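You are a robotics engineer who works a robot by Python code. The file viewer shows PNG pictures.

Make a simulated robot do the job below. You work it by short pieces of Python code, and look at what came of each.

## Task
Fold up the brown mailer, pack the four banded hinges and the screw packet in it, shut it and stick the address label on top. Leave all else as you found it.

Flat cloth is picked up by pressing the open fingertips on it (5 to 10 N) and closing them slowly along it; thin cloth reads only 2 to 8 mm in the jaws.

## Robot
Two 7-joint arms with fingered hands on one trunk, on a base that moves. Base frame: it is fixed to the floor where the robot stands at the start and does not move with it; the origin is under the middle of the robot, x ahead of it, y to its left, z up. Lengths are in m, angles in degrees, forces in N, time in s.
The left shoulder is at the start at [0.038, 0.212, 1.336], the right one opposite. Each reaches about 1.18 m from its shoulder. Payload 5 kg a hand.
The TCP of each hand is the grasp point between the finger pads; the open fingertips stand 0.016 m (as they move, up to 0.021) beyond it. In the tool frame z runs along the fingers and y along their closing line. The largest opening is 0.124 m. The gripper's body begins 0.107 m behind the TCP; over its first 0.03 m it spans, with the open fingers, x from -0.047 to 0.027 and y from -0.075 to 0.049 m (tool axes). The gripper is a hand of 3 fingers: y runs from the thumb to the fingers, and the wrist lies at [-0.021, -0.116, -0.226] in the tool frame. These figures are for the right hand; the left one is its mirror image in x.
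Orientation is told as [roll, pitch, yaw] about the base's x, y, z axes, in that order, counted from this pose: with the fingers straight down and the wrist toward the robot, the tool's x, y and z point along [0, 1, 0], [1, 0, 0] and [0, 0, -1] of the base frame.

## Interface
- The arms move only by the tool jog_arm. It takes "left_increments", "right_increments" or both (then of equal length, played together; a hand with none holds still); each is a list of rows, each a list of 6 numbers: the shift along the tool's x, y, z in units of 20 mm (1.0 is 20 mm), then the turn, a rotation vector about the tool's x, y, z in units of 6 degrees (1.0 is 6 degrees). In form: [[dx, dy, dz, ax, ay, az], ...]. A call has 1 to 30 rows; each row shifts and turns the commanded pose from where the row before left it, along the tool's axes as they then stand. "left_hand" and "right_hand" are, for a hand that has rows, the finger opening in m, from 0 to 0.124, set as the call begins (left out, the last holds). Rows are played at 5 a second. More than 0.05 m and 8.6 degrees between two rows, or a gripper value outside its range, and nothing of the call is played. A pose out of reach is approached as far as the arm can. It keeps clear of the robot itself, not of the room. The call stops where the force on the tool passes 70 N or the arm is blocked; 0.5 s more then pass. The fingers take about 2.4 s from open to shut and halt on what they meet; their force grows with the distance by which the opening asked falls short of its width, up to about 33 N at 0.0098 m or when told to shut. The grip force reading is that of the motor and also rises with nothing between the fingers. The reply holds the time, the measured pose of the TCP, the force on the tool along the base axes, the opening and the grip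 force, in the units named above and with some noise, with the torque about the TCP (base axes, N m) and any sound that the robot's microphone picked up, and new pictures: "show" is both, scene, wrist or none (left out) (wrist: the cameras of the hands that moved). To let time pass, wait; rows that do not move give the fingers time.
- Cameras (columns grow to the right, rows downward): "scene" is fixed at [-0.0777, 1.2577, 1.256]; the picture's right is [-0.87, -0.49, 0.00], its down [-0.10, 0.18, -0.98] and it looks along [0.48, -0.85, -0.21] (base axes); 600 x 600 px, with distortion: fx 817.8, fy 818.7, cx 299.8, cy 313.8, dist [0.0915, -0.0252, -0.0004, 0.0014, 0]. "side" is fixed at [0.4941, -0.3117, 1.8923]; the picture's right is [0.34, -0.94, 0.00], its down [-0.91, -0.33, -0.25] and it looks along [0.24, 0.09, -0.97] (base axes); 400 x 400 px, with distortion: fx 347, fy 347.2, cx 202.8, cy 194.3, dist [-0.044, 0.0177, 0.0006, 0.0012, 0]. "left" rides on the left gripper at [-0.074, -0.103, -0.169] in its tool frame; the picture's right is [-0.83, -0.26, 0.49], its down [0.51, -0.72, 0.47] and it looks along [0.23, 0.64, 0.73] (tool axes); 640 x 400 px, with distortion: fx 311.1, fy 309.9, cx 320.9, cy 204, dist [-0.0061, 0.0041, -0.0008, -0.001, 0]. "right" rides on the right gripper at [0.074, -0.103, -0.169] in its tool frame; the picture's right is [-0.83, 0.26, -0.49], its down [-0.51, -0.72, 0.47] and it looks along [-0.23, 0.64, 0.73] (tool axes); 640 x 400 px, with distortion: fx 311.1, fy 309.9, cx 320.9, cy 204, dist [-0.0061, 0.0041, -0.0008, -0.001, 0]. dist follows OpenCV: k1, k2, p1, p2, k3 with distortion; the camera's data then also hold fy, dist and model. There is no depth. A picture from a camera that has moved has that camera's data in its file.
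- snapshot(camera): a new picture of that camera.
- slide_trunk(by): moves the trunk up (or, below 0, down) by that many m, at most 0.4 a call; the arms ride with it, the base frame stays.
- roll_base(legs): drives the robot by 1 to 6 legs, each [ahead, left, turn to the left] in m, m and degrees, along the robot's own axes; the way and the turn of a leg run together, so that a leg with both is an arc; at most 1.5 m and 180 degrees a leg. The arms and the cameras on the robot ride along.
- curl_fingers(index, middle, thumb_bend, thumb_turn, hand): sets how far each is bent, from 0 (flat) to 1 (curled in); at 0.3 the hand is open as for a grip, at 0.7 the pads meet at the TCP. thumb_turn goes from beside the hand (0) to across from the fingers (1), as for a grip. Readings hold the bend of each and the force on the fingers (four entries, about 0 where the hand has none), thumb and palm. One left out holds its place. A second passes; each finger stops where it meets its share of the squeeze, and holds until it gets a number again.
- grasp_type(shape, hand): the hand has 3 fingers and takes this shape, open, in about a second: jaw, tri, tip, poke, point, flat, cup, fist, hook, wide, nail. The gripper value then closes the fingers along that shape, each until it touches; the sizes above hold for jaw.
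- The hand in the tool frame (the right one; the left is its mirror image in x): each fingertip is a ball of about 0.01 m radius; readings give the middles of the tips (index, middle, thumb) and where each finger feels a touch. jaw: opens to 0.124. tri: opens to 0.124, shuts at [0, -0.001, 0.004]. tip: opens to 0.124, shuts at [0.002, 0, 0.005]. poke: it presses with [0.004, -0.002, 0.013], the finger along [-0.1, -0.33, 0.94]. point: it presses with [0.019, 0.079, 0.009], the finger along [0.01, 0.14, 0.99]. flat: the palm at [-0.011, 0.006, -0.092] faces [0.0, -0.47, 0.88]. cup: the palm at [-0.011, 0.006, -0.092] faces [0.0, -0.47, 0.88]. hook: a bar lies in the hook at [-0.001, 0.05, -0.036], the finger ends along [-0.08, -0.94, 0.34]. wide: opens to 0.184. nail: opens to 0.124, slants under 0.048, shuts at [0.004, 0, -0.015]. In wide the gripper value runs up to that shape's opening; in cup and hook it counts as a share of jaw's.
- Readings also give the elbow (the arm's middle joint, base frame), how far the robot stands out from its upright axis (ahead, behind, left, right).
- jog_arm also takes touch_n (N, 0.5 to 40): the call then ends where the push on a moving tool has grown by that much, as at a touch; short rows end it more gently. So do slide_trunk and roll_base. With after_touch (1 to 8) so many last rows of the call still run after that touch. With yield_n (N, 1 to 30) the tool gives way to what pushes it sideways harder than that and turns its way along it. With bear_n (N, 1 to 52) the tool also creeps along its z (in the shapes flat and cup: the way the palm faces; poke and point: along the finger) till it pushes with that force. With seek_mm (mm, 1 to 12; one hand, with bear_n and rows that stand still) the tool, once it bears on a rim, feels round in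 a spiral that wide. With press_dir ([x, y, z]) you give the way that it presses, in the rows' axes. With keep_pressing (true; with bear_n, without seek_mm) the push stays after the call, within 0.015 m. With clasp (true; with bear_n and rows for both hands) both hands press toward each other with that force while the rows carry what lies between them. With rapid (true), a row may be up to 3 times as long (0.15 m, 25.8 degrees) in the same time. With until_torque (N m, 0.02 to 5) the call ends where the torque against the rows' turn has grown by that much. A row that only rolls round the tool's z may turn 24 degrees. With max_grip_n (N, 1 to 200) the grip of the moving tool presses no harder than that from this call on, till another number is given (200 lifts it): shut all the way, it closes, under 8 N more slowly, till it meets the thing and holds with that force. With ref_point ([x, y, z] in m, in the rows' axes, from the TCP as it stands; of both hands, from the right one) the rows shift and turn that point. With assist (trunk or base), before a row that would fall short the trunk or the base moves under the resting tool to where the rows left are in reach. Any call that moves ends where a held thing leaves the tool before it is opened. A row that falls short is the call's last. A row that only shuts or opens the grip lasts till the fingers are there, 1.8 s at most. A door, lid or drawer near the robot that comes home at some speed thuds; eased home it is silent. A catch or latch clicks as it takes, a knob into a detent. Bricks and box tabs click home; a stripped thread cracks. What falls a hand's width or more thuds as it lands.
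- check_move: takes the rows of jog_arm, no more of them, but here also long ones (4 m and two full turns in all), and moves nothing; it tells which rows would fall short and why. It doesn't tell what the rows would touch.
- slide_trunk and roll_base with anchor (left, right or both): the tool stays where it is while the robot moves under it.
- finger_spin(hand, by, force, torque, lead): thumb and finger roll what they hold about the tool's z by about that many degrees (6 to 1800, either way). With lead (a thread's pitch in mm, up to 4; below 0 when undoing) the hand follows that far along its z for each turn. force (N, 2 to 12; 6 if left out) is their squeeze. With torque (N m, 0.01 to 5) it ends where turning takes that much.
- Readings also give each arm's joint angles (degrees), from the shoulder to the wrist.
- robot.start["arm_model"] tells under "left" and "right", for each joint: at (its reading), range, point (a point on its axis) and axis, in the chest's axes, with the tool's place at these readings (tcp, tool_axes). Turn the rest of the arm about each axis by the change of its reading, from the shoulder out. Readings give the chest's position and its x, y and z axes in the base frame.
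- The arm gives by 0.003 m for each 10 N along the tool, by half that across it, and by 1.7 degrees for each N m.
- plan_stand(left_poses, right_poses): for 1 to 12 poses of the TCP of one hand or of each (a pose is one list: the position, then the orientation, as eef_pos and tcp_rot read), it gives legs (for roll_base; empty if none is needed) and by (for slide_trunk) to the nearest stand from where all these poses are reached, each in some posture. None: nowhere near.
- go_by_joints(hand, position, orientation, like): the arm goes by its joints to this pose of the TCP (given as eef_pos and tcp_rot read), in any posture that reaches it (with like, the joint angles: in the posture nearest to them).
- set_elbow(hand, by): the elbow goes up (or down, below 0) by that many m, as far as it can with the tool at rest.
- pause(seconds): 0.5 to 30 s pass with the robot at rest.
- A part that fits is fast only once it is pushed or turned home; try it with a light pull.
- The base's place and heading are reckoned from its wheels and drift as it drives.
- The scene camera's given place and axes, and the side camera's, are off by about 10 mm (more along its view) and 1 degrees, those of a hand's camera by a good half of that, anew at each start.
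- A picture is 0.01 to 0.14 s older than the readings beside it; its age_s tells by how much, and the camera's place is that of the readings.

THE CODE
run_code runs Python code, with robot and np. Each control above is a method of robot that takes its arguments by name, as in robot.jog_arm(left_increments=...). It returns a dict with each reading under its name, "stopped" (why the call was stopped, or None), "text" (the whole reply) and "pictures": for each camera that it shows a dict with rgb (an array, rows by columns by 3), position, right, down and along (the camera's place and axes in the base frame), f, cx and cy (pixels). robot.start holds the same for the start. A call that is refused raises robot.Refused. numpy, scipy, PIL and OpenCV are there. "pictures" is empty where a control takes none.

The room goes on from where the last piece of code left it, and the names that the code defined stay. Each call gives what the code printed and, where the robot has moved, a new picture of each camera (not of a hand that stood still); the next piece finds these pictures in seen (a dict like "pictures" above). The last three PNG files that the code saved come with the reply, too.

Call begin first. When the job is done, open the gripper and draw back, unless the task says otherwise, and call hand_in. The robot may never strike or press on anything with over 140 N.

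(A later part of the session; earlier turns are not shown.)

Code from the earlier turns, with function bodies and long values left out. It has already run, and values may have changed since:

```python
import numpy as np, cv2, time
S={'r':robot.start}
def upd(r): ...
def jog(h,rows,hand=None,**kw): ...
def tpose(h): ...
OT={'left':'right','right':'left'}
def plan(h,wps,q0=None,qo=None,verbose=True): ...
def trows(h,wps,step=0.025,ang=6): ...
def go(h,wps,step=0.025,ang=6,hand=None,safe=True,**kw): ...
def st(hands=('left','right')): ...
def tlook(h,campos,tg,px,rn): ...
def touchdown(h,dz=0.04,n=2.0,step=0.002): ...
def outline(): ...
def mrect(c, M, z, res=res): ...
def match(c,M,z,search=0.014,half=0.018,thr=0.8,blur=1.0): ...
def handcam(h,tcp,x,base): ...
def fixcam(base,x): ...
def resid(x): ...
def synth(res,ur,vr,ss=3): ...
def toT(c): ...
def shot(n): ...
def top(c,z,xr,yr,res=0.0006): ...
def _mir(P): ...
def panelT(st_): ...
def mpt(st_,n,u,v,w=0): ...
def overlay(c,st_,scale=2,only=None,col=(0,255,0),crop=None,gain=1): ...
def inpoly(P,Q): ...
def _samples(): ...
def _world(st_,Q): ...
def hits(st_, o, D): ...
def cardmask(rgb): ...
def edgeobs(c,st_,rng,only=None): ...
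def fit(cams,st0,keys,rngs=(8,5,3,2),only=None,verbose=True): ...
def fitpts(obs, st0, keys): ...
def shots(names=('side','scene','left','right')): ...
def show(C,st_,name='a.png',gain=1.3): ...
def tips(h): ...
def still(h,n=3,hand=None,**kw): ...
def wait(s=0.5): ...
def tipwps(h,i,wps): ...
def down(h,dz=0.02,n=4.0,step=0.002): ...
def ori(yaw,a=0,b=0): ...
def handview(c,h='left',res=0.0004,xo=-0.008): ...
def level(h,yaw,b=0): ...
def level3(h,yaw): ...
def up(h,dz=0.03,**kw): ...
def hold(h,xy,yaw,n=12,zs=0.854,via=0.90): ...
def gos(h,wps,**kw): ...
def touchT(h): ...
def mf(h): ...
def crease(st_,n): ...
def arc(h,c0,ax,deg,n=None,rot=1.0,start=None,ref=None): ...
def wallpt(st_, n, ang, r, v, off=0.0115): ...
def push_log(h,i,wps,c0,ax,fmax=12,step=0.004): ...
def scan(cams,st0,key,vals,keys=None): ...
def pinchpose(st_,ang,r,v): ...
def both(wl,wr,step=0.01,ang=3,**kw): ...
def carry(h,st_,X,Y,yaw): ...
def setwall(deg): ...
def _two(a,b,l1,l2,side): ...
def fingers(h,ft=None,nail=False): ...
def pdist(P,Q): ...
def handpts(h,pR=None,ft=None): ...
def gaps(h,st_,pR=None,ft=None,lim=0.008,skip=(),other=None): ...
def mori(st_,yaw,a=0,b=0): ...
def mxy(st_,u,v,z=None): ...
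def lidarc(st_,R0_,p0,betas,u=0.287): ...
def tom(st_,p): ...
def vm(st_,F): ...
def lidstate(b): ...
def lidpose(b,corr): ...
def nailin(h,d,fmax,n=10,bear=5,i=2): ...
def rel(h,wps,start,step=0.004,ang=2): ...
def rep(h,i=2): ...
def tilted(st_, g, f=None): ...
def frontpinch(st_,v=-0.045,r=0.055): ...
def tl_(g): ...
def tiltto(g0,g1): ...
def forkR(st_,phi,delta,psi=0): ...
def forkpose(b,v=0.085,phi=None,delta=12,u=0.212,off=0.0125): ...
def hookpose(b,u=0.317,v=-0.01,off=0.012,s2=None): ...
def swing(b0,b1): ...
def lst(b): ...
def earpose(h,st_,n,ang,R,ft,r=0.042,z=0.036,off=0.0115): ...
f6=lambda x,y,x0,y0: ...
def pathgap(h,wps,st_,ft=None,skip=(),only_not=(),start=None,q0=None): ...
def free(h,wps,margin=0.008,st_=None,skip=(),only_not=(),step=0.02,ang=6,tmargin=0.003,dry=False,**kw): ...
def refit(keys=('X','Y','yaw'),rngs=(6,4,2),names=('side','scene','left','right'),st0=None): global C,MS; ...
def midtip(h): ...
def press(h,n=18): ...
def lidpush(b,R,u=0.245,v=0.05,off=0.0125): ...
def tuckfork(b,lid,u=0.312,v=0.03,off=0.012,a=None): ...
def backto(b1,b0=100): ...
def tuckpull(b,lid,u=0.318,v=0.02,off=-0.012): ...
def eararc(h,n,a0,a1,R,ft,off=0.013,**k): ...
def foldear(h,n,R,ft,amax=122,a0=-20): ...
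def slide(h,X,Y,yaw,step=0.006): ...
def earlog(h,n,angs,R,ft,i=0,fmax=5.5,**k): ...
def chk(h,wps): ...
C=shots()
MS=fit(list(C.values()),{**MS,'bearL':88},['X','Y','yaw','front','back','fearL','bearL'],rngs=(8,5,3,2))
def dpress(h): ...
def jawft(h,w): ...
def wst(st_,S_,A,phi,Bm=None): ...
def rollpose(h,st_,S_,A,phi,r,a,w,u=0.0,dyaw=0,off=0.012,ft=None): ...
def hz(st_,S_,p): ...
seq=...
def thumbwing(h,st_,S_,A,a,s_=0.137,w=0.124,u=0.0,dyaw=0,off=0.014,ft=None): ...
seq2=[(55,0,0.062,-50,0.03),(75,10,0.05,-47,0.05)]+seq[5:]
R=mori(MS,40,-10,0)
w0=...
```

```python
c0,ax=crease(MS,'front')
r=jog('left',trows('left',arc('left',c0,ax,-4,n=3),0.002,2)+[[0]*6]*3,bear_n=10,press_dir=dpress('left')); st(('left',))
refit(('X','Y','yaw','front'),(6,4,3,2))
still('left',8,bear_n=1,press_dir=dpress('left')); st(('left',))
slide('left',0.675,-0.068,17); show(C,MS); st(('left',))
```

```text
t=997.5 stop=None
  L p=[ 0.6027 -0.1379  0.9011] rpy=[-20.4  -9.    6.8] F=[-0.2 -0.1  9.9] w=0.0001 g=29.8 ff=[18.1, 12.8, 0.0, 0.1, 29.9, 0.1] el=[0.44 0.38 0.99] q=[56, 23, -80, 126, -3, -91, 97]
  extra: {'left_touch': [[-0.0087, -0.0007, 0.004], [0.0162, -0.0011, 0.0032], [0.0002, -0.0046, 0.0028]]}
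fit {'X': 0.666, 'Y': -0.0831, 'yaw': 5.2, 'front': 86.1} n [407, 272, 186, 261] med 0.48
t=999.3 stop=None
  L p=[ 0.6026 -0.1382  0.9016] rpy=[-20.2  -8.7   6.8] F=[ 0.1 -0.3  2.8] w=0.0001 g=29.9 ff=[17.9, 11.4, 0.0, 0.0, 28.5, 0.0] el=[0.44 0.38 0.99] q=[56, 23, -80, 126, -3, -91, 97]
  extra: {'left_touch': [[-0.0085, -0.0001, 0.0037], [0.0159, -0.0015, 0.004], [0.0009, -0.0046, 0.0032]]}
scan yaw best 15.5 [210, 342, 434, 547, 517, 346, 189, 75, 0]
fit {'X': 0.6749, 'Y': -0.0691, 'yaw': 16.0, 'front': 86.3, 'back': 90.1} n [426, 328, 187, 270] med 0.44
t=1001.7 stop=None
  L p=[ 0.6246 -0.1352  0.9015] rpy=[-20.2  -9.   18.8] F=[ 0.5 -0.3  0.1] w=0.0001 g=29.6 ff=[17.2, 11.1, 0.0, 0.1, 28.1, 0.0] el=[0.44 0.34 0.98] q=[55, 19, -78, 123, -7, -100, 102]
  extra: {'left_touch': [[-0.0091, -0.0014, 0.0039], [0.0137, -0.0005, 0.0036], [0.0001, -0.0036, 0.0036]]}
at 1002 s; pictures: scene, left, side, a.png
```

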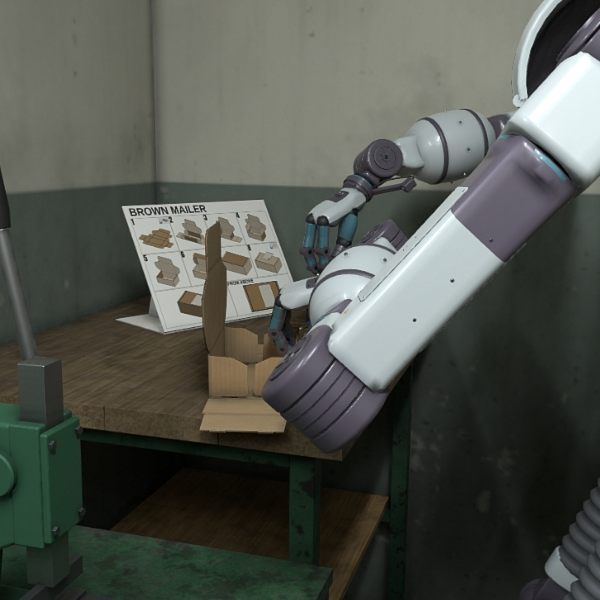

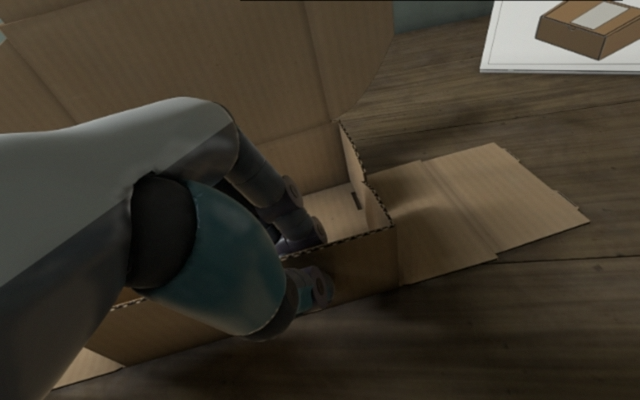

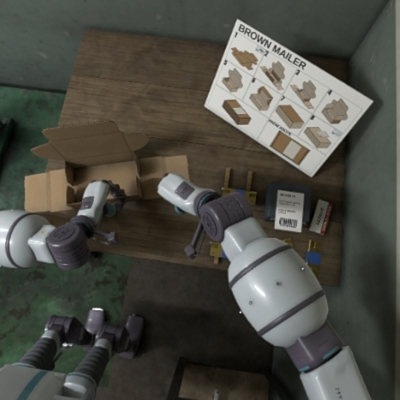

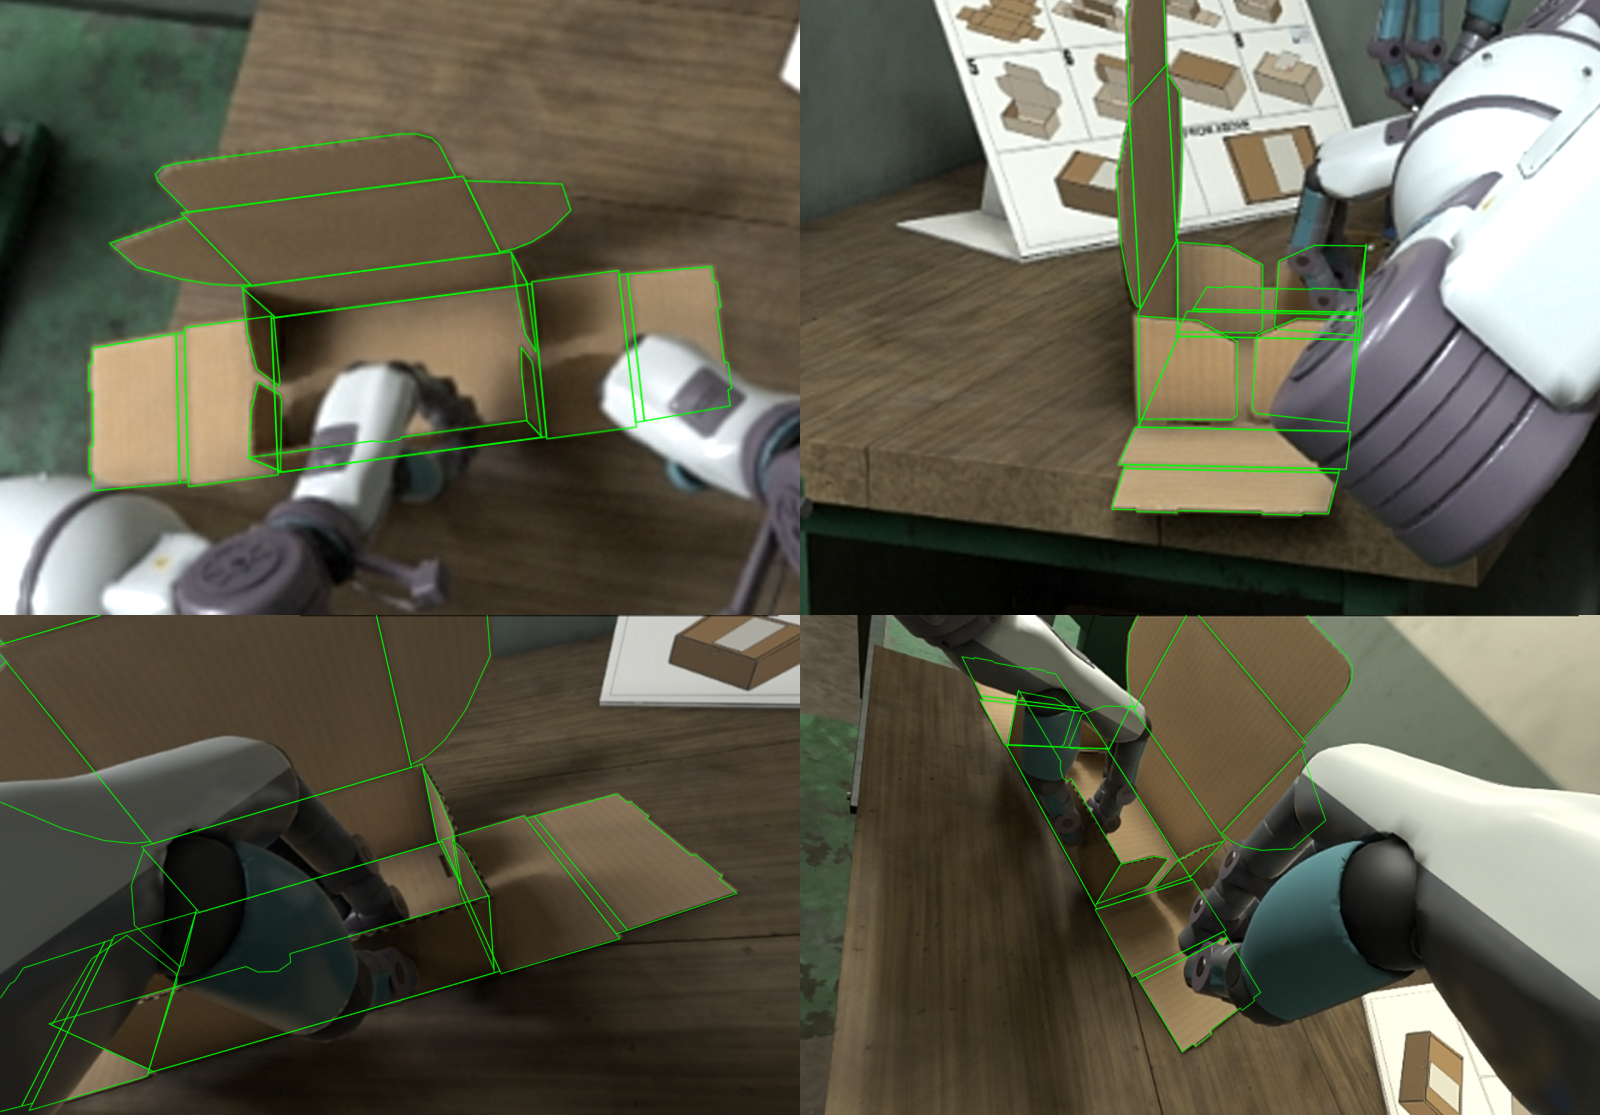

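```python
still('left',6,0.04,max_grip_n=200)
p,R=tpose('left'); 
wps=[(p+[0,0.01,0.08],R),(np.array([0.59,0.06,1.0]),ori(-15,-8,-10)),(np.array([0.57,0.22,0.99]),ori(-55,-20,0))]
free('left',wps,dry=True); free('left',wps,margin=0.005); st(('left',))
refit(('X','Y','yaw','front','back','lid','fearL','fearR','bearL','bearR'),(6,4,3,2)); show(C,MS)
RH=level3('right',MS['yaw']+40); ph=mxy(MS,-0.008,-0.045,0.02)-RH@midtip('right')
wps=[(ph+[0,0,0.11],RH),(ph,RH)]
free('right',wps,dry=True)
oth=handpts('right',(ph-[0,0,0.008],RH))
for A,phi,r,a,w in seq2:
    pR=rollpose('left',MS,'L',A,phi,r,a,w,u=0.0); print(A,phi,gaps('left',wst(MS,'L',A,phi),pR,jawft('left',w),lim=0.008,skip=('idxtip','midtip'),other=oth),gaps('right',wst(MS,'L',A,phi),(ph-[0,0,0.008],RH),lim=0.02))
```

```text
gaps card (0.0136, 'thbtip', 'front', 0) hand (0.119, 'cam', 'palm', 0) room (0.0396, 'thbtip', 'table', 0)
plan left: err 0.0000 room 0.113 ('fore', 'table') other 0.123 ('cam', 'palm') jmarg 0(j4) q=[69, 86, -80, 135, 78, -16, -11] elbow=[0.2  0.69 1.3 ]
t=1010.5 stop=None
  L p=[0.5715 0.2214 0.9888] rpy=[ -0.  -20.  -54.9] F=[ 0.4 -0.5  0. ] w=0.0417 g=0.0 ff=[0.1, 0.0, 0.0, 0.0, 0.0, 0.1] el=[0.19 0.69 1.3 ] q=[66, 86, -77, 136, 78, -16, -10]
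fit {'X': 0.6751, 'Y': -0.0692, 'yaw': 16.1, 'front': 86.3, 'back': 90.0, 'lid': -2.6, 'fearL': 94.3, 'fearR': 91.0, 'bearL': 90.5, 'bearR': 87.7} n [458, 422, 382, 374] med 0.50
gaps card (0.0079, 'midtip', 'floor', 1) hand (0.2665, 'palm', 'idx1', 1) room (0.0089, 'midtip', 'table', 1)
plan right: err 0.0000 room 0.056 ('upper', 'rack') other 0.310 ('palm', 'palm') jmarg 17(j4) q=[69, 60, -79, 118, 60, -35, 5] elbow=[ 0.36 -0.6   1.18]
55 0 {'innerL': ('idx2', -3)} {'floor': ('midtip', 0), 'front': ('thb0', 17), 'table': ('midtip', 2)}
75 10 {'innerL': ('idx2', 1)} {'floor': ('midtip', 0), 'front': ('thb0', 17), 'table': ('midtip', 2)}
90 15 {'innerL': ('idx2', 2)} {'floor': ('midtip', 0), 'front': ('thb0', 17), 'table': ('midtip', 2)}
90 45 {'innerL': ('mid2', 4)} {'floor': ('midtip', 0), 'front': ('thb0', 17), 'table': ('midtip', 2)}
90 70 {'innerL': ('idx2', 4)} {'floor': ('midtip', 0), 'front': ('thb0', 17), 'table': ('midtip', 2)}
90 90 {'sideL': ('thbtip', 5), 'innerL': ('mid2', 5)} {'floor': ('midtip', 0), 'front': ('thb0', 17), 'table': ('midtip', 2)}
90 115 {'sideL': ('thbtip', 4), 'innerL': ('idx2', 4)} {'floor': ('midtip', 0), 'front': ('thb0', 17), 'table': ('midtip', 2)}
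90 135 {'bearL': ('thbtip', 7), 'sideL': ('thbtip', 1), 'innerL': ('idx2', 4)} {'floor': ('midtip', 0), 'front': ('thb0', 17), 'table': ('midtip', 2)}
90 160 {'fearL': ('thbtip', 7), 'bearL': ('thbtip', 5), 'sideL': ('thbtip', -1), 'innerL': ('mid2', 4)} {'floor': ('midtip', 0), 'front': ('thb0', 17), 'table': ('midtip', 2)}
90 180 {'fearL': ('idx2', 4), 'bearL': ('thbtip', 6), 'sideL': ('thbtip', -1), 'innerL': ('mid2', 3)} {'floor': ('midtip', 0), 'front': ('thb0', 17), 'table': ('midtip', 2)}
at 1010 s; pictures: scene, left, side, a.png
```

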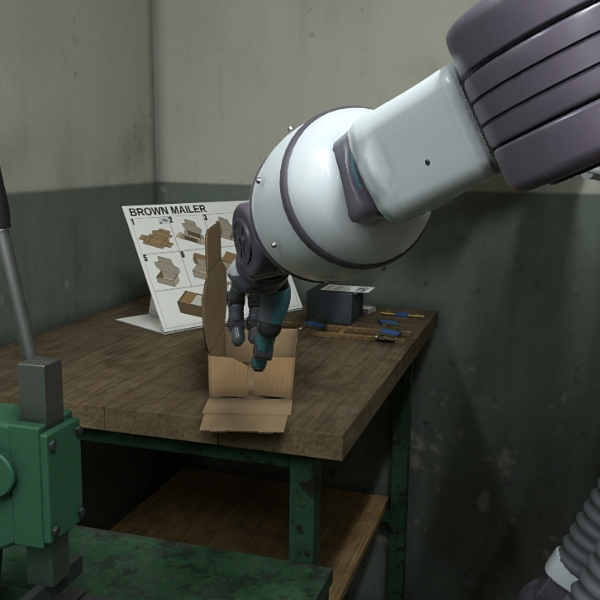

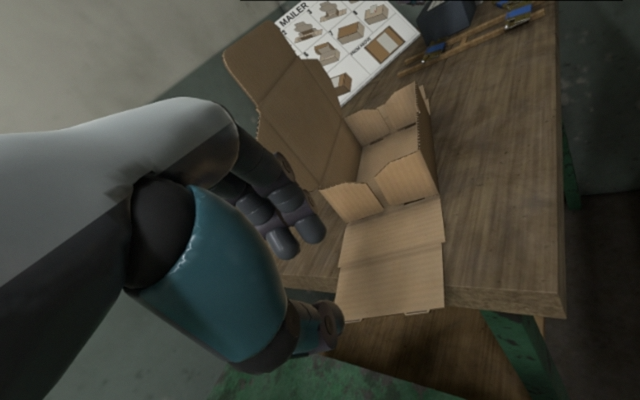

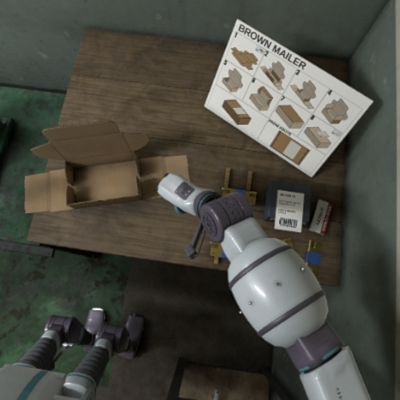

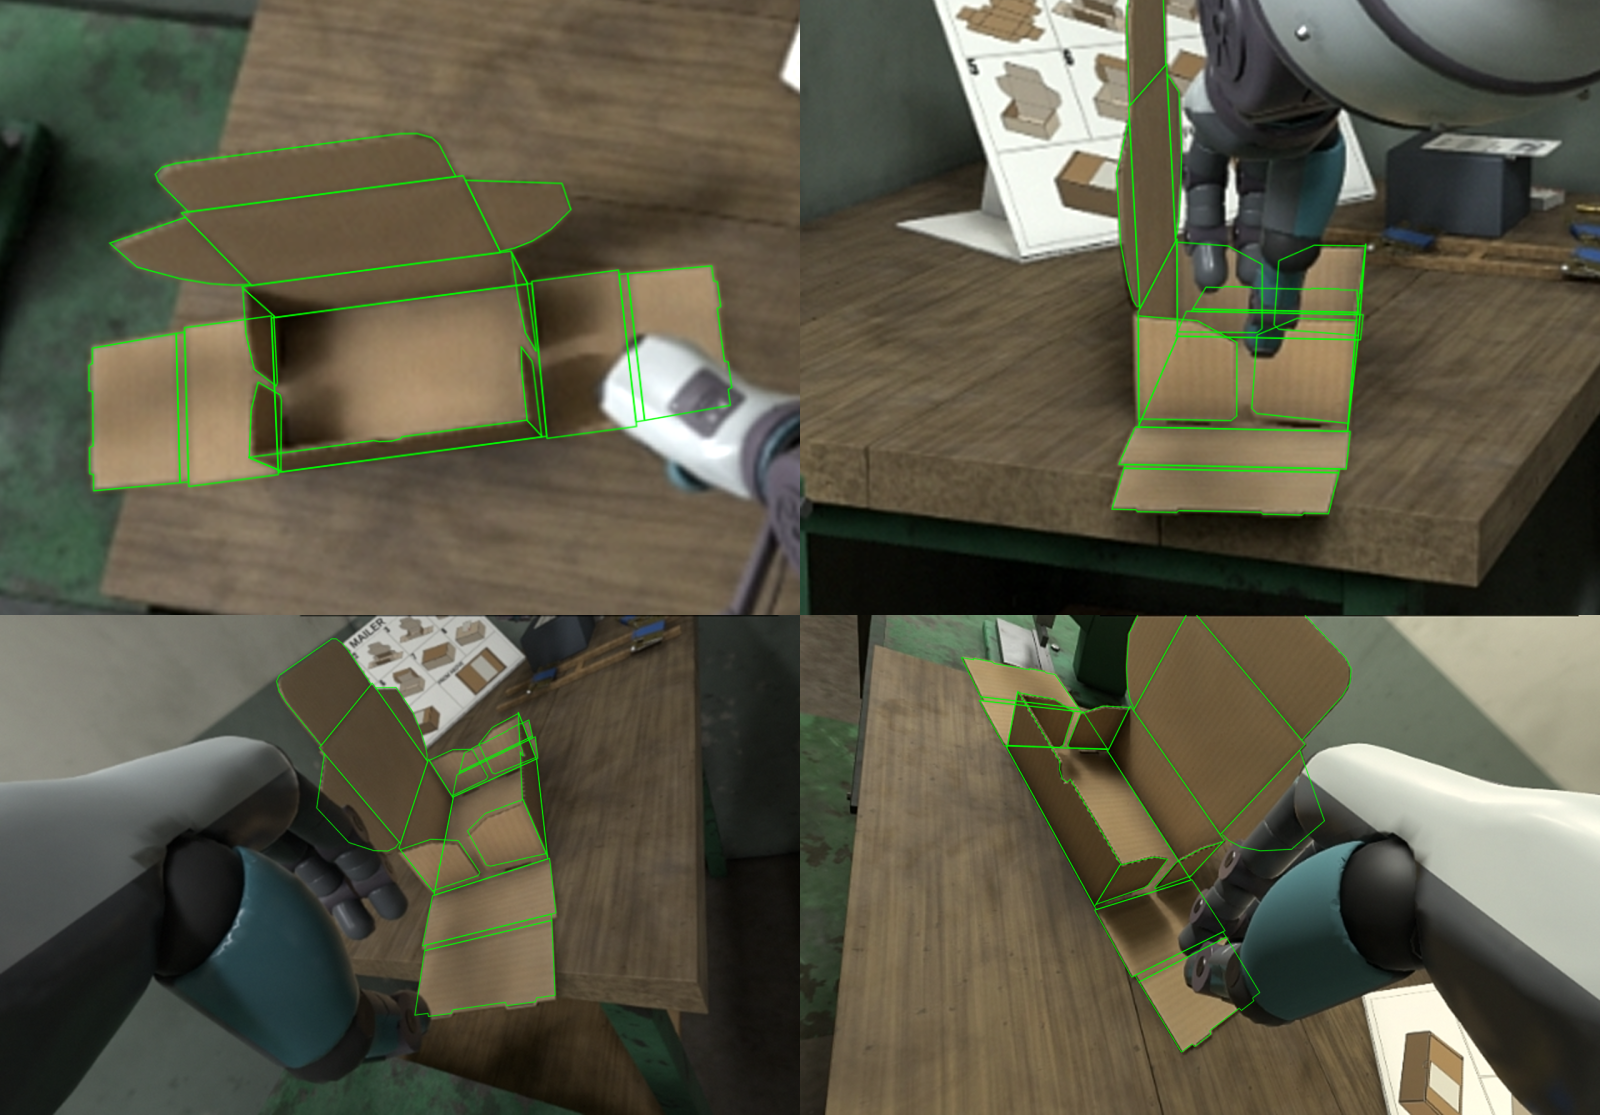

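```python
free('right',wps,margin=0.005); press('right',22)
still('left',8,0.11); ftl=np.array(S['r']['left_fingertips']); print(ftl)
DY=14
w=[thumbwing('left',MS,'L',0,-45,s_=0.20,dyaw=DY,off=-0.04,ft=ftl),thumbwing('left',MS,'L',0,-45,s_=0.185,dyaw=DY,off=0.035,ft=ftl),thumbwing('left',MS,'L',0,-45,s_=0.143,dyaw=DY,off=0.032,ft=ftl)]
print([np.round(p_+R_@ftl[2],3) for p_,R_ in w])
free('left',w,dry=True)
```

```text
touched tips z [0.8661 0.8659 0.866 ] F [-0.299   0.3204  0.41  ] [0.1, 0.0, 0.1, 0.0, 0.0, 0.0]
t=1018.3 stop=None
  R p=[ 0.6773 -0.111   0.8693] rpy=[-0.3 -7.6 56.4] F=[-2.9 -4.5 17.8] w=0.0001 g=9.9 ff=[0.1, 0.1, 0.0, 0.0, 28.6, 0.0] el=[ 0.37 -0.6   1.18] q=[70, 59, -80, 117, 59, -35, 5]
  extra: {'right_still pressing with': 22, 'right_touch': [None, None, [0.0022, -0.0088, 0.0122]]}
[[-0.0093  0.0644  0.005 ]
 [ 0.0166  0.0642  0.0045]
 [-0.0004 -0.0663  0.0032]]
[array([0.59 , 0.227, 0.894]), array([0.594, 0.213, 0.819]), array([0.606, 0.173, 0.822])]
gaps card (0.0056, 'thb1', 'innerL', 2) hand (0.1559, 'idxtip', 'idx0', 2) room (0.0125, 'thbtip', 'table', 2)
plan left: err 0.0002 room 0.081 ('palm', 'table') other 0.252 ('palm', 'palm') jmarg 13(j4) q=[16, 55, -31, 114, 136, -22, -95] elbow=[0.17 0.6  1.04]
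at 1022 s; pictures: scene, right, left, side
```

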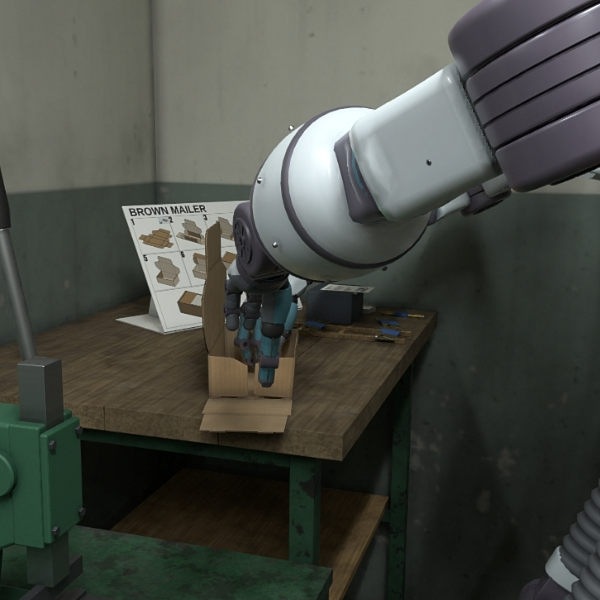

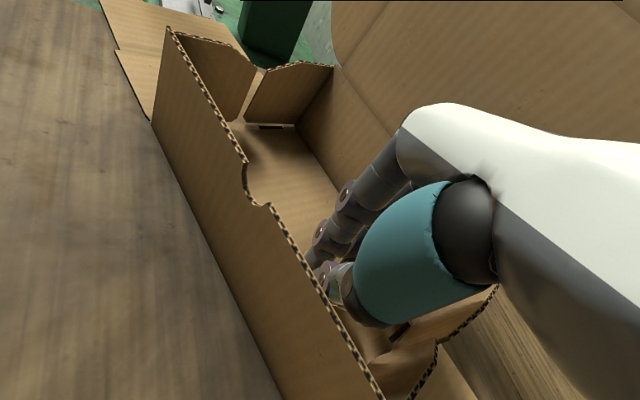

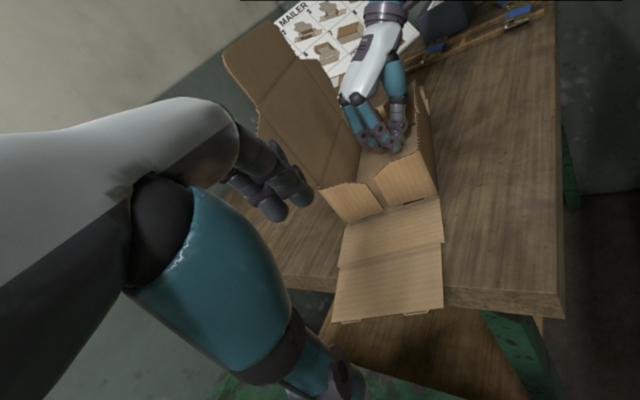

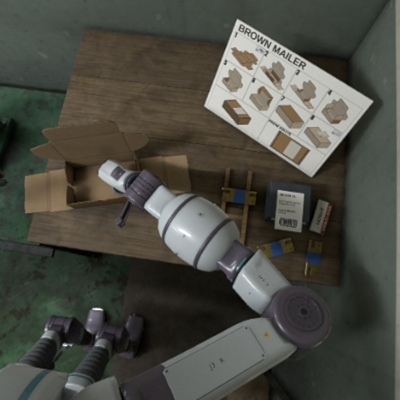

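```python
free('left',w,margin=0.004,step=0.015); st(('left',))
def steplog(h,W,labels,fmax=6,step=0.005,ang=2.5,hand=None):
    for k,(w_,lb) in enumerate(zip(W,labels)):
        pl=plan(h,[w_],verbose=False); assert pl['err']<0.004 and pl['room']>0.012 and pl['other']>0,pl
        r=jog(h,trows(h,[w_],step,ang)+[[0]*6]*3,hand=None if hand is None else hand[k]); F=mf(h); tc=touchT(h); S_='L' if h=='left' else 'R'
        snd={k_:r[k_] for k_ in r if 'sound' in k_ or 'heard' in k_}
        print(lb,'F',vm(MS,F),r[h+'_finger forces'],'w',r[h+'_grip_width'],[None if t is None else hz(MS,S_,t)[1:].tolist() for t in tc],'oF',vm(MS,mf(OT[h])),r['stopped'] or '',snd or '')
        if np.linalg.norm(F)>fmax or r['stopped']: print('halt'); return False
    return True
L=[(5,-45,0.02),(15,-45,0.018),(30,-43,0.015),(45,-40,0.013)]
steplog('left',[thumbwing('left',MS,'L',A,a,s_=0.138,dyaw=DY,off=o,ft=ftl) for A,a,o in L],L)
refit(('sideL','stripL','innerL'),(10,6,3,2),st0=wst(MS,'L',40,10)); show(C,MS); st()
```

```text
t=1026.4 stop=None
  L p=[0.6276 0.1365 0.871 ] rpy=[ -0.  -44.8 -60.1] F=[-1.2 -0.7  0.1] w=0.1087 g=0.1 ff=[0.0, 0.0, 0.0, 0.1, 0.0, 0.0] el=[0.17 0.6  1.04] q=[15, 55, -31, 114, 135, -22, -94]
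  extra: {'right_still pressing with': 22, 'right_touch': [None, None, [0.0019, -0.0084, 0.0123]]}
(5, -45, 0.02) F [0.2 3.3 0.3] [0.0, 0.1, 0.0, 0.0, 2.9, 0.0] w 0.109 [None, None, [-0.148, 0.0266]] oF [-5.6 -4.  20.6]  
(15, -45, 0.018) F [-0.5  1.  -0.1] [0.1, 0.0, 0.0, 0.0, 2.4, 0.0] w 0.1117 [None, None, [-0.1428, 0.0468]] oF [-5.1 -4.  20.6]  
(30, -43, 0.015) F [ 0.3  0.4 -0.8] [0.1, 0.0, 0.1, 0.0, 0.9, 0.1] w 0.1098 [None, None, [-0.1256, 0.0804]] oF [-4.7 -3.8 20.2]  
(45, -40, 0.013) F [-0.1  0.3 -0.7] [0.1, 0.0, 0.0, 0.0, 0.8, 0.1] w 0.1081 [None, None, [-0.1033, 0.1006]] oF [-5.  -3.1 20.3]  
fit {'sideL': 35.8, 'stripL': -16.8, 'innerL': 37.9} n [394, 335, 309, 244] med 0.60
t=1035.6 stop=None
  L p=[0.6423 0.0973 0.9848] rpy=[ -0.1 -39.9 -59.6] F=[-0.2  0.3 -0.7] w=0.1081 g=0.2 ff=[0.1, 0.0, 0.0, 0.0, 0.8, 0.1] el=[0.28 0.65 1.19] q=[58, 69, -72, 126, 123, -3, -62]
  R p=[ 0.6777 -0.1108  0.8691] rpy=[-0.4 -7.7 56.4] F=[-3.9 -4.4 20.3] w=0.0001 g=9.3 ff=[0.1, 0.1, 0.0, 0.0, 30.0, 0.0] el=[ 0.37 -0.6   1.18] q=[70, 59, -80, 117, 59, -35, 5]
  extra: {'left_touch': [None, None, [-0.0021, -0.0549, -0.0039]], 'right_still pressing with': 22, 'right_touch': [None, None, [0.0023, -0.0082, 0.012]]}
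at 1036 s; pictures: scene, left, side, a.png
```

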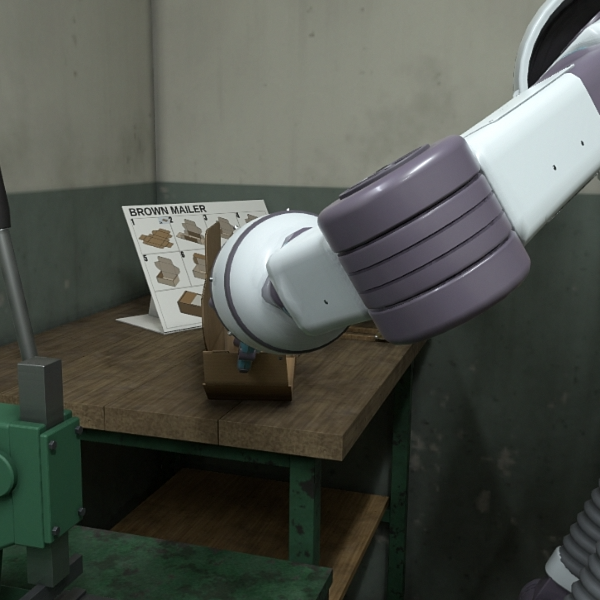

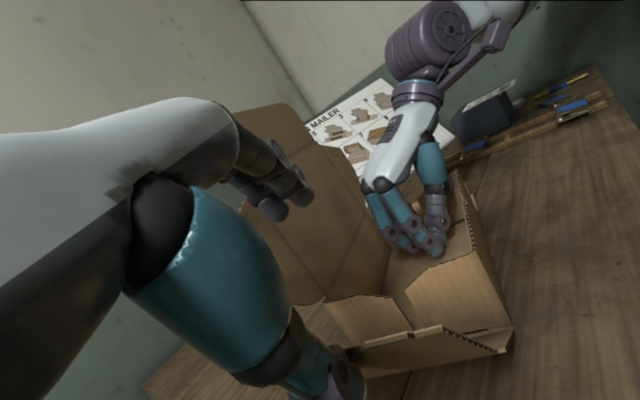

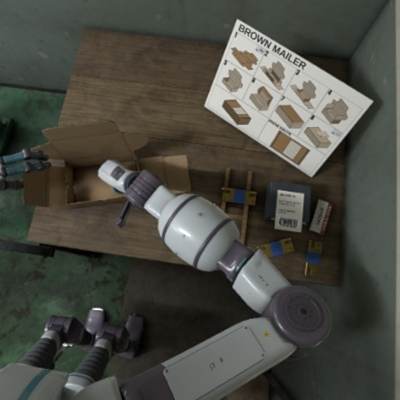

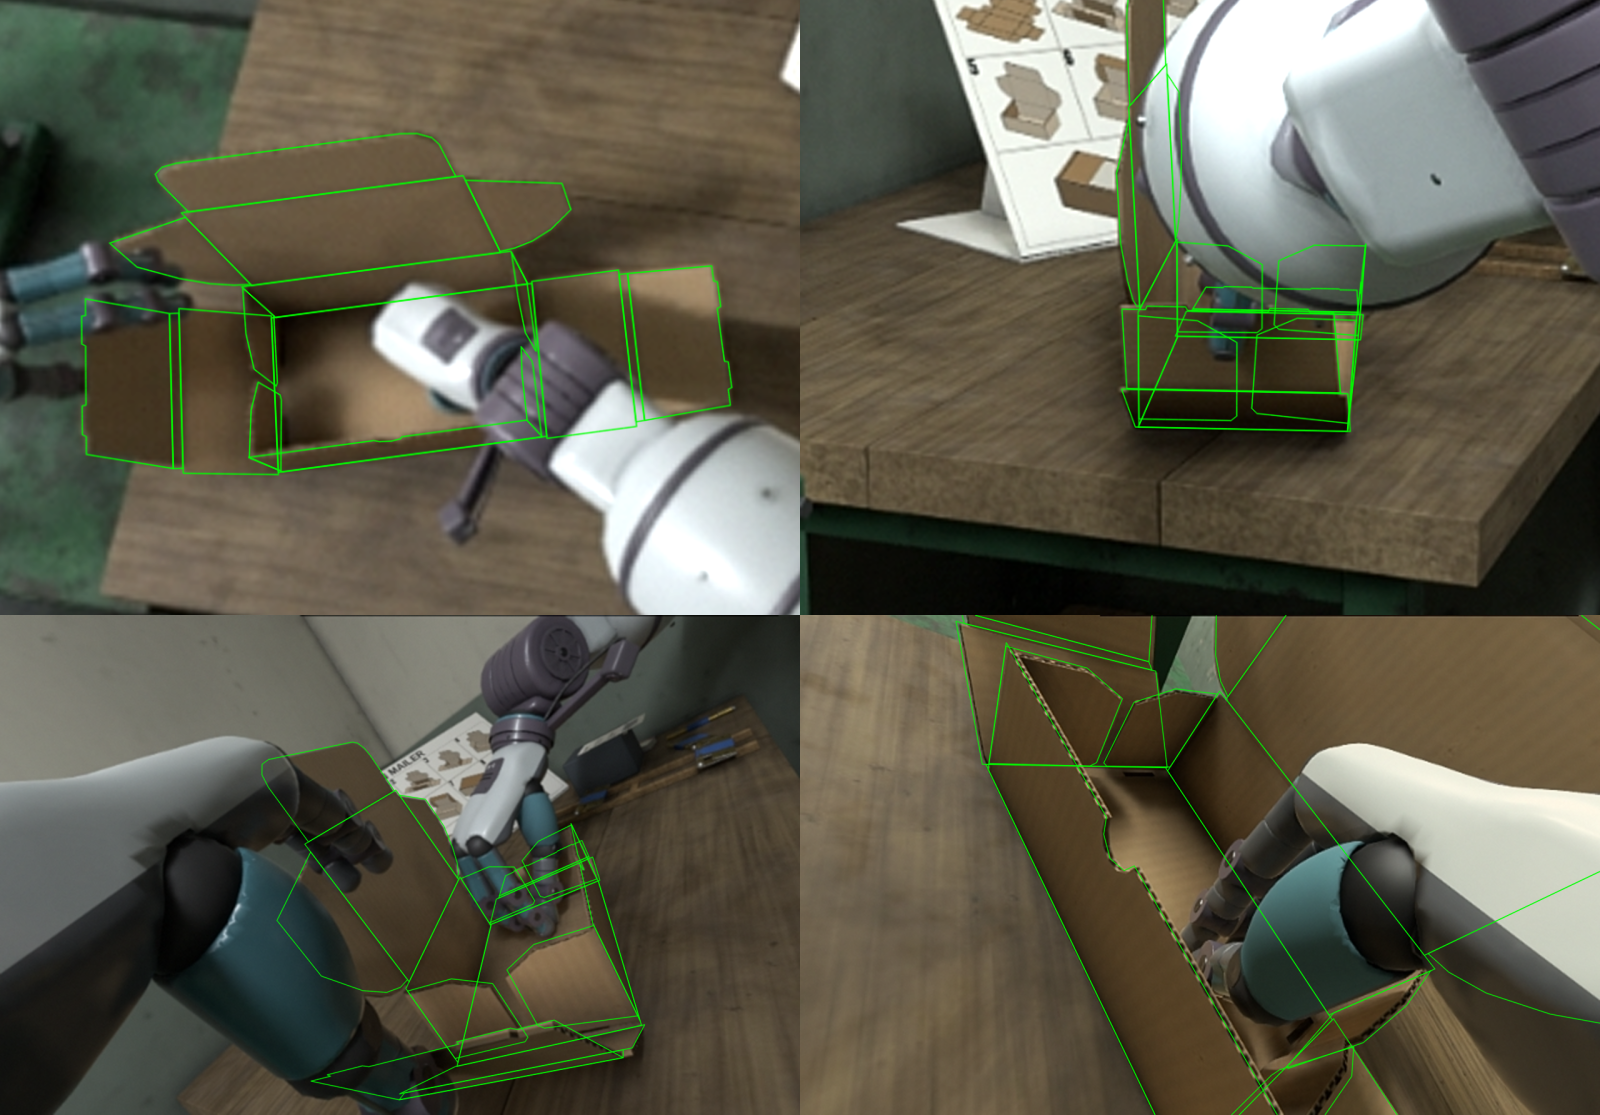

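```python
def thumbroll(h,st_,S_,A,phi,r,a,ft,u=0.0,dyaw=0,off=0.012):
    s=1 if S_=='L' else -1; s2=wst(st_,S_,A,phi); R=mori(st_,-90*s+dyaw*s,a)
    return mpt(s2,'inner'+S_,u,s*(0.188+r),-off)-R@ft[2],R
L=[(48,20,0.058,-38,0.09,10),(62,20,0.058,-35,0.07,8),(76,20,0.058,-30,0.06,5),(88,22,0.056,-28,0.06,0),(90,40,0.055,-25,0.06,0),(90,60,0.055,-22,0.06,0),(90,75,0.055,-20,0.06,0)]
W=[thumbroll('left',MS,'L',A,phi,r,a,jawft('left',w_),dyaw=dy,u=-0.003) for A,phi,r,a,w_,dy in L]
oth=handpts('right')
for l,p_ in zip(L,W): print(l,gaps('left',wst(MS,'L',l[0],l[1]),p_,jawft('left',l[4]),lim=0.012,skip=('thbtip',),other=oth))
plan('left',W)
```

```text
(48, 20, 0.058, -38, 0.09, 10) {'innerL': ('thb2', 3)}
(62, 20, 0.058, -35, 0.07, 8) {'innerL': ('thb2', 4)}
(76, 20, 0.058, -30, 0.06, 5) {'innerL': ('thb2', 5)}
(88, 22, 0.056, -28, 0.06, 0) {'innerL': ('thb2', 6)}
(90, 40, 0.055, -25, 0.06, 0) {'innerL': ('thb2', 6)}
(90, 60, 0.055, -22, 0.06, 0) {'innerL': ('thb2', 6), 'other': ('idxtip', 'palm', -1)}
(90, 75, 0.055, -20, 0.06, 0) {'innerL': ('thb2', 6), 'other': ('idxtip', 'palm', -17)}
plan left: err 0.0001 room 0.113 ('fore', 'press') other 0.066 ('palm', 'palm') jmarg 11(j3) q=[122, 34, -136, 118, 129, 7, -40] elbow=[0.54 0.46 1.42]
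at 1036 s; pictures: none, as the robot has not moved
```

```python
L=[(48,20,0.058,-36,0.09,12),(62,20,0.058,-32,0.07,12),(76,20,0.058,-30,0.05,10),(88,22,0.056,-30,0.04,10),(90,35,0.055,-30,0.04,10),(90,50,0.055,-30,0.04,10),(90,62,0.055,-30,0.04,10)]
W=[thumbroll('left',MS,'L',A,phi,r,a,jawft('left',w_),dyaw=dy,u=-0.008) for A,phi,r,a,w_,dy in L]
for l,p_ in zip(L,W): print(l,gaps('left',wst(MS,'L',l[0],l[1]),p_,jawft('left',l[4]),lim=0.012,skip=('thbtip',),other=oth))
plan('left',W)
hs=[l[4] if (k==0 or l[4]!=L[k-1][4]) else None for k,l in enumerate(L)]
steplog('left',W,L,hand=hs)
refit(('sideL','stripL','innerL'),(10,6,3,2),st0=wst(MS,'L',88,62)); show(C,MS); st()
```

```text
(48, 20, 0.058, -36, 0.09, 12) {'innerL': ('thb2', 3)}
(62, 20, 0.058, -32, 0.07, 12) {'innerL': ('thb2', 4)}
(76, 20, 0.058, -30, 0.05, 10) {'innerL': ('thb2', 5)}
(88, 22, 0.056, -30, 0.04, 10) {'innerL': ('thb2', 6)}
(90, 35, 0.055, -30, 0.04, 10) {'innerL': ('thb2', 6)}
(90, 50, 0.055, -30, 0.04, 10) {'innerL': ('thb2', 6)}
(90, 62, 0.055, -30, 0.04, 10) {'innerL': ('thb2', 6), 'other': ('idxtip', 'palm', 10)}
plan left: err 0.0001 room 0.121 ('fore', 'press') other 0.098 ('palm', 'palm') jmarg 15(j4) q=[113, 45, -128, 124, 144, 18, -62] elbow=[0.5  0.53 1.36]
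(48, 20, 0.058, -36, 0.09, 12) F [-0.1  0.7  0.1] [0.1, 0.0, 0.0, 0.0, 0.7, 0.1] w 0.0894 [None, None, [-0.0799, 0.1158]] oF [-5.2 -3.3 20.4]  
(62, 20, 0.058, -32, 0.07, 12) F [-0.1  0.2  0.5] [0.0, 0.1, 0.0, 0.0, 0.5, 0.0] w 0.0727 [None, None, [-0.0497, 0.1277]] oF [-5.3 -3.3 20.9]  
(76, 20, 0.058, -30, 0.05, 10) F [0.2 0.5 0.4] [0.0, 0.0, 0.0, 0.0, 0.5, 0.0] w 0.0521 [None, None, [-0.0193, 0.1341]] oF [-5.1 -3.2 20.7]  
(88, 22, 0.056, -30, 0.04, 10) F [0.4 0.6 0.5] [0.1, 0.0, 0.0, 0.0, 1.1, 0.0] w 0.0389 [None, None, [0.0174, 0.1359]] oF [-4.8 -3.  20.8]  
(90, 35, 0.055, -30, 0.04, 10) F [-1.2  1.4  0.9] [0.0, 0.1, 0.0, 0.0, 1.7, 0.0] w 0.0408 [None, None, [0.028, 0.1223]] oF [-4.5 -3.  19.8]  
(90, 50, 0.055, -30, 0.04, 10) F [0.7 1.7 0.8] [0.1, 0.0, 0.0, 0.0, 1.9, 0.1] w 0.041 [None, None, [0.0417, 0.1127]] oF [-5.  -2.9 20.5]  
(90, 62, 0.055, -30, 0.04, 10) F [0.2 1.2 1.4] [0.1, 0.0, 0.0, 0.0, 1.6, 0.0] w 0.0401 [None, None, [0.0501, 0.1032]] oF [-5.  -2.8 20.1]  
fit {'sideL': 90.0, 'stripL': 51.1, 'innerL': 10.2} n [344, 305, 166, 232] med 0.58
t=1049.1 stop=None
  L p=[ 0.66   -0.0352  0.9867] rpy=[ -0.3 -29.9 -63.6] F=[-0.1  1.2  1.4] w=0.0401 g=0.0 ff=[0.1, 0.0, 0.0, 0.0, 1.6, 0.0] el=[0.5  0.53 1.36] q=[113, 44, -129, 124, 144, 18, -62]
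  R p=[ 0.6777 -0.1108  0.8689] rpy=[-0.4 -7.7 56.4] F=[-4.  -4.1 20.1] w=0.0001 g=10.4 ff=[0.0, 0.0, 0.0, 0.0, 30.5, 0.0] el=[ 0.37 -0.6   1.17] q=[70, 59, -80, 117, 59, -35, 5]
  extra: {'left_touch': [None, None, [-0.0056, -0.0355, 0.0159]], 'right_still pressing with': 22, 'right_touch': [None, None, [0.0027, -0.0069, 0.0105]]}
at 1049 s; pictures: scene, left, side, a.png
```

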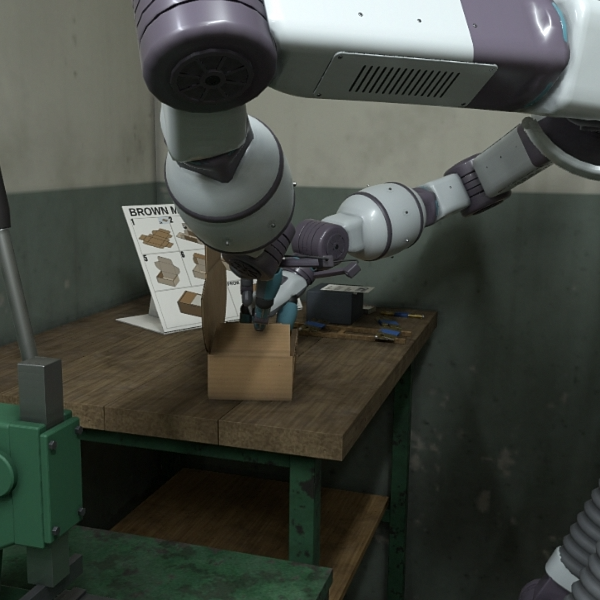

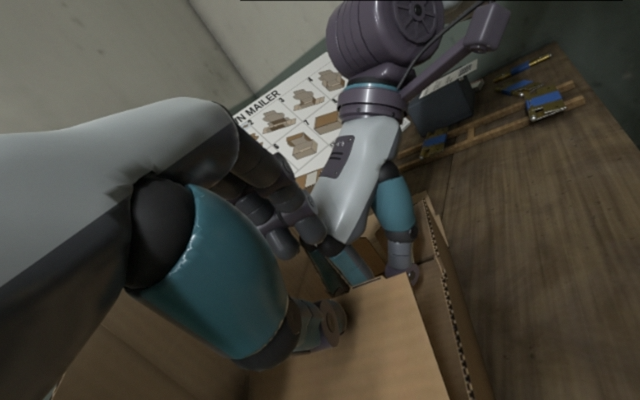

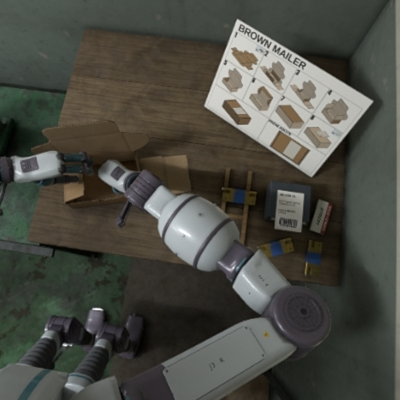

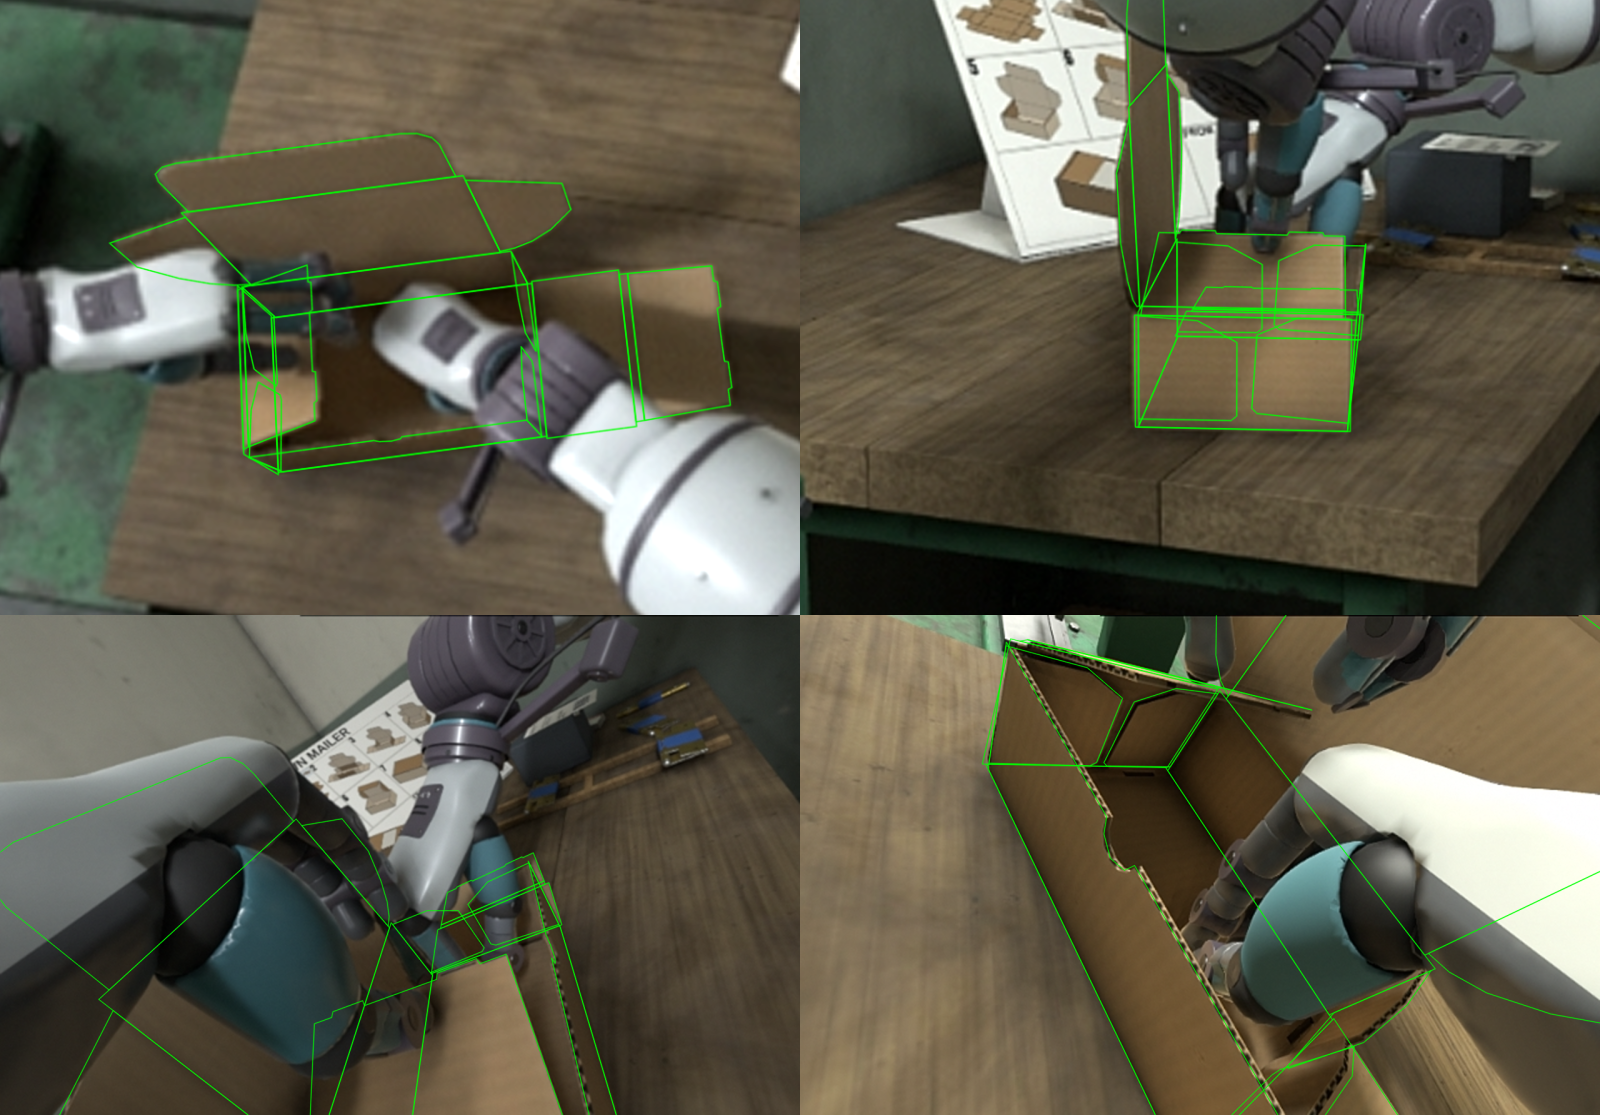

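```python
L=[(90,40,0.055,-30,0.04,10),(84,25,0.056,-30,0.04,10),(72,22,0.056,-30,0.04,10),(60,18,0.056,-32,0.04,10),(48,12,0.056,-34,0.04,10)]
W=[thumbroll('left',MS,'L',A,phi,r,a,jawft('left',w_),dyaw=dy,u=-0.008) for A,phi,r,a,w_,dy in L]
steplog('left',W,L)
C=shots(); cams=list(C.values()); m=wst(MS,'L',55,25,Bm=22); m=scan(cams,m,'sideL',np.arange(44,76,3.)); m=scan(cams,m,'stripL',np.arange(0,50,4.))
MS=fit(cams,m,['sideL','stripL'],rngs=(8,5,3,2)); show(C,MS); st(('left',))
```

```text
(90, 40, 0.055, -30, 0.04, 10) F [-0.2  0.5  0.9] [0.1, 0.1, 0.0, 0.1, 0.4, 0.0] w 0.0405 [None, None, [0.0312, 0.1153]] oF [-4.9 -2.5 20.2]  
(84, 25, 0.056, -30, 0.04, 10) F [-0.1  0.1  0. ] [0.0, 0.0, 0.1, 0.0, 0.3, 0.1] w 0.0403 [None, None, None] oF [-4.8 -2.6 20.4]  
(72, 22, 0.056, -30, 0.04, 10) F [-0.   0.2 -0.2] [0.1, 0.1, 0.1, 0.0, 0.0, 0.0] w 0.0403 [None, None, None] oF [-5.3 -3.4 22.9]  
(60, 18, 0.056, -32, 0.04, 10) F [ 0.2  0.  -0.3] [0.1, 0.1, 0.0, 0.0, 0.0, 0.0] w 0.0403 [None, None, None] oF [-5.  -3.1 20.7]  
(48, 12, 0.056, -34, 0.04, 10) F [ 0.1 -0.1 -0.2] [0.1, 0.2, 0.1, 0.0, 0.0, 0.0] w 0.0403 [None, None, None] oF [-4.8 -3.1 20.2]  
scan sideL best 56.0 [32, 31, 58, 77, 85, 67, 50, 26, 8, 1, 0]
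scan stripL best 28.0 [0, 0, 14, 35, 49, 52, 41, 67, 61, 60, 58, 55, 48]
fit {'sideL': 56.8, 'stripL': 17.9} n [450, 174, 254, 223] med 0.53
t=1059.3 stop=None
  L p=[0.6211 0.098  0.9743] rpy=[  0.1 -34.1 -64. ] F=[ 0.1 -0.1 -0.2] w=0.0403 g=0.0 ff=[0.1, 0.2, 0.1, 0.0, 0.0, 0.0] el=[0.32 0.66 1.25] q=[78, 70, -94, 127, 126, -3, -64]
  extra: {'right_still pressing with': 22, 'right_touch': [None, None, [0.002, -0.006, 0.0112]]}
at 1059 s; pictures: scene, left, side, a.png
```

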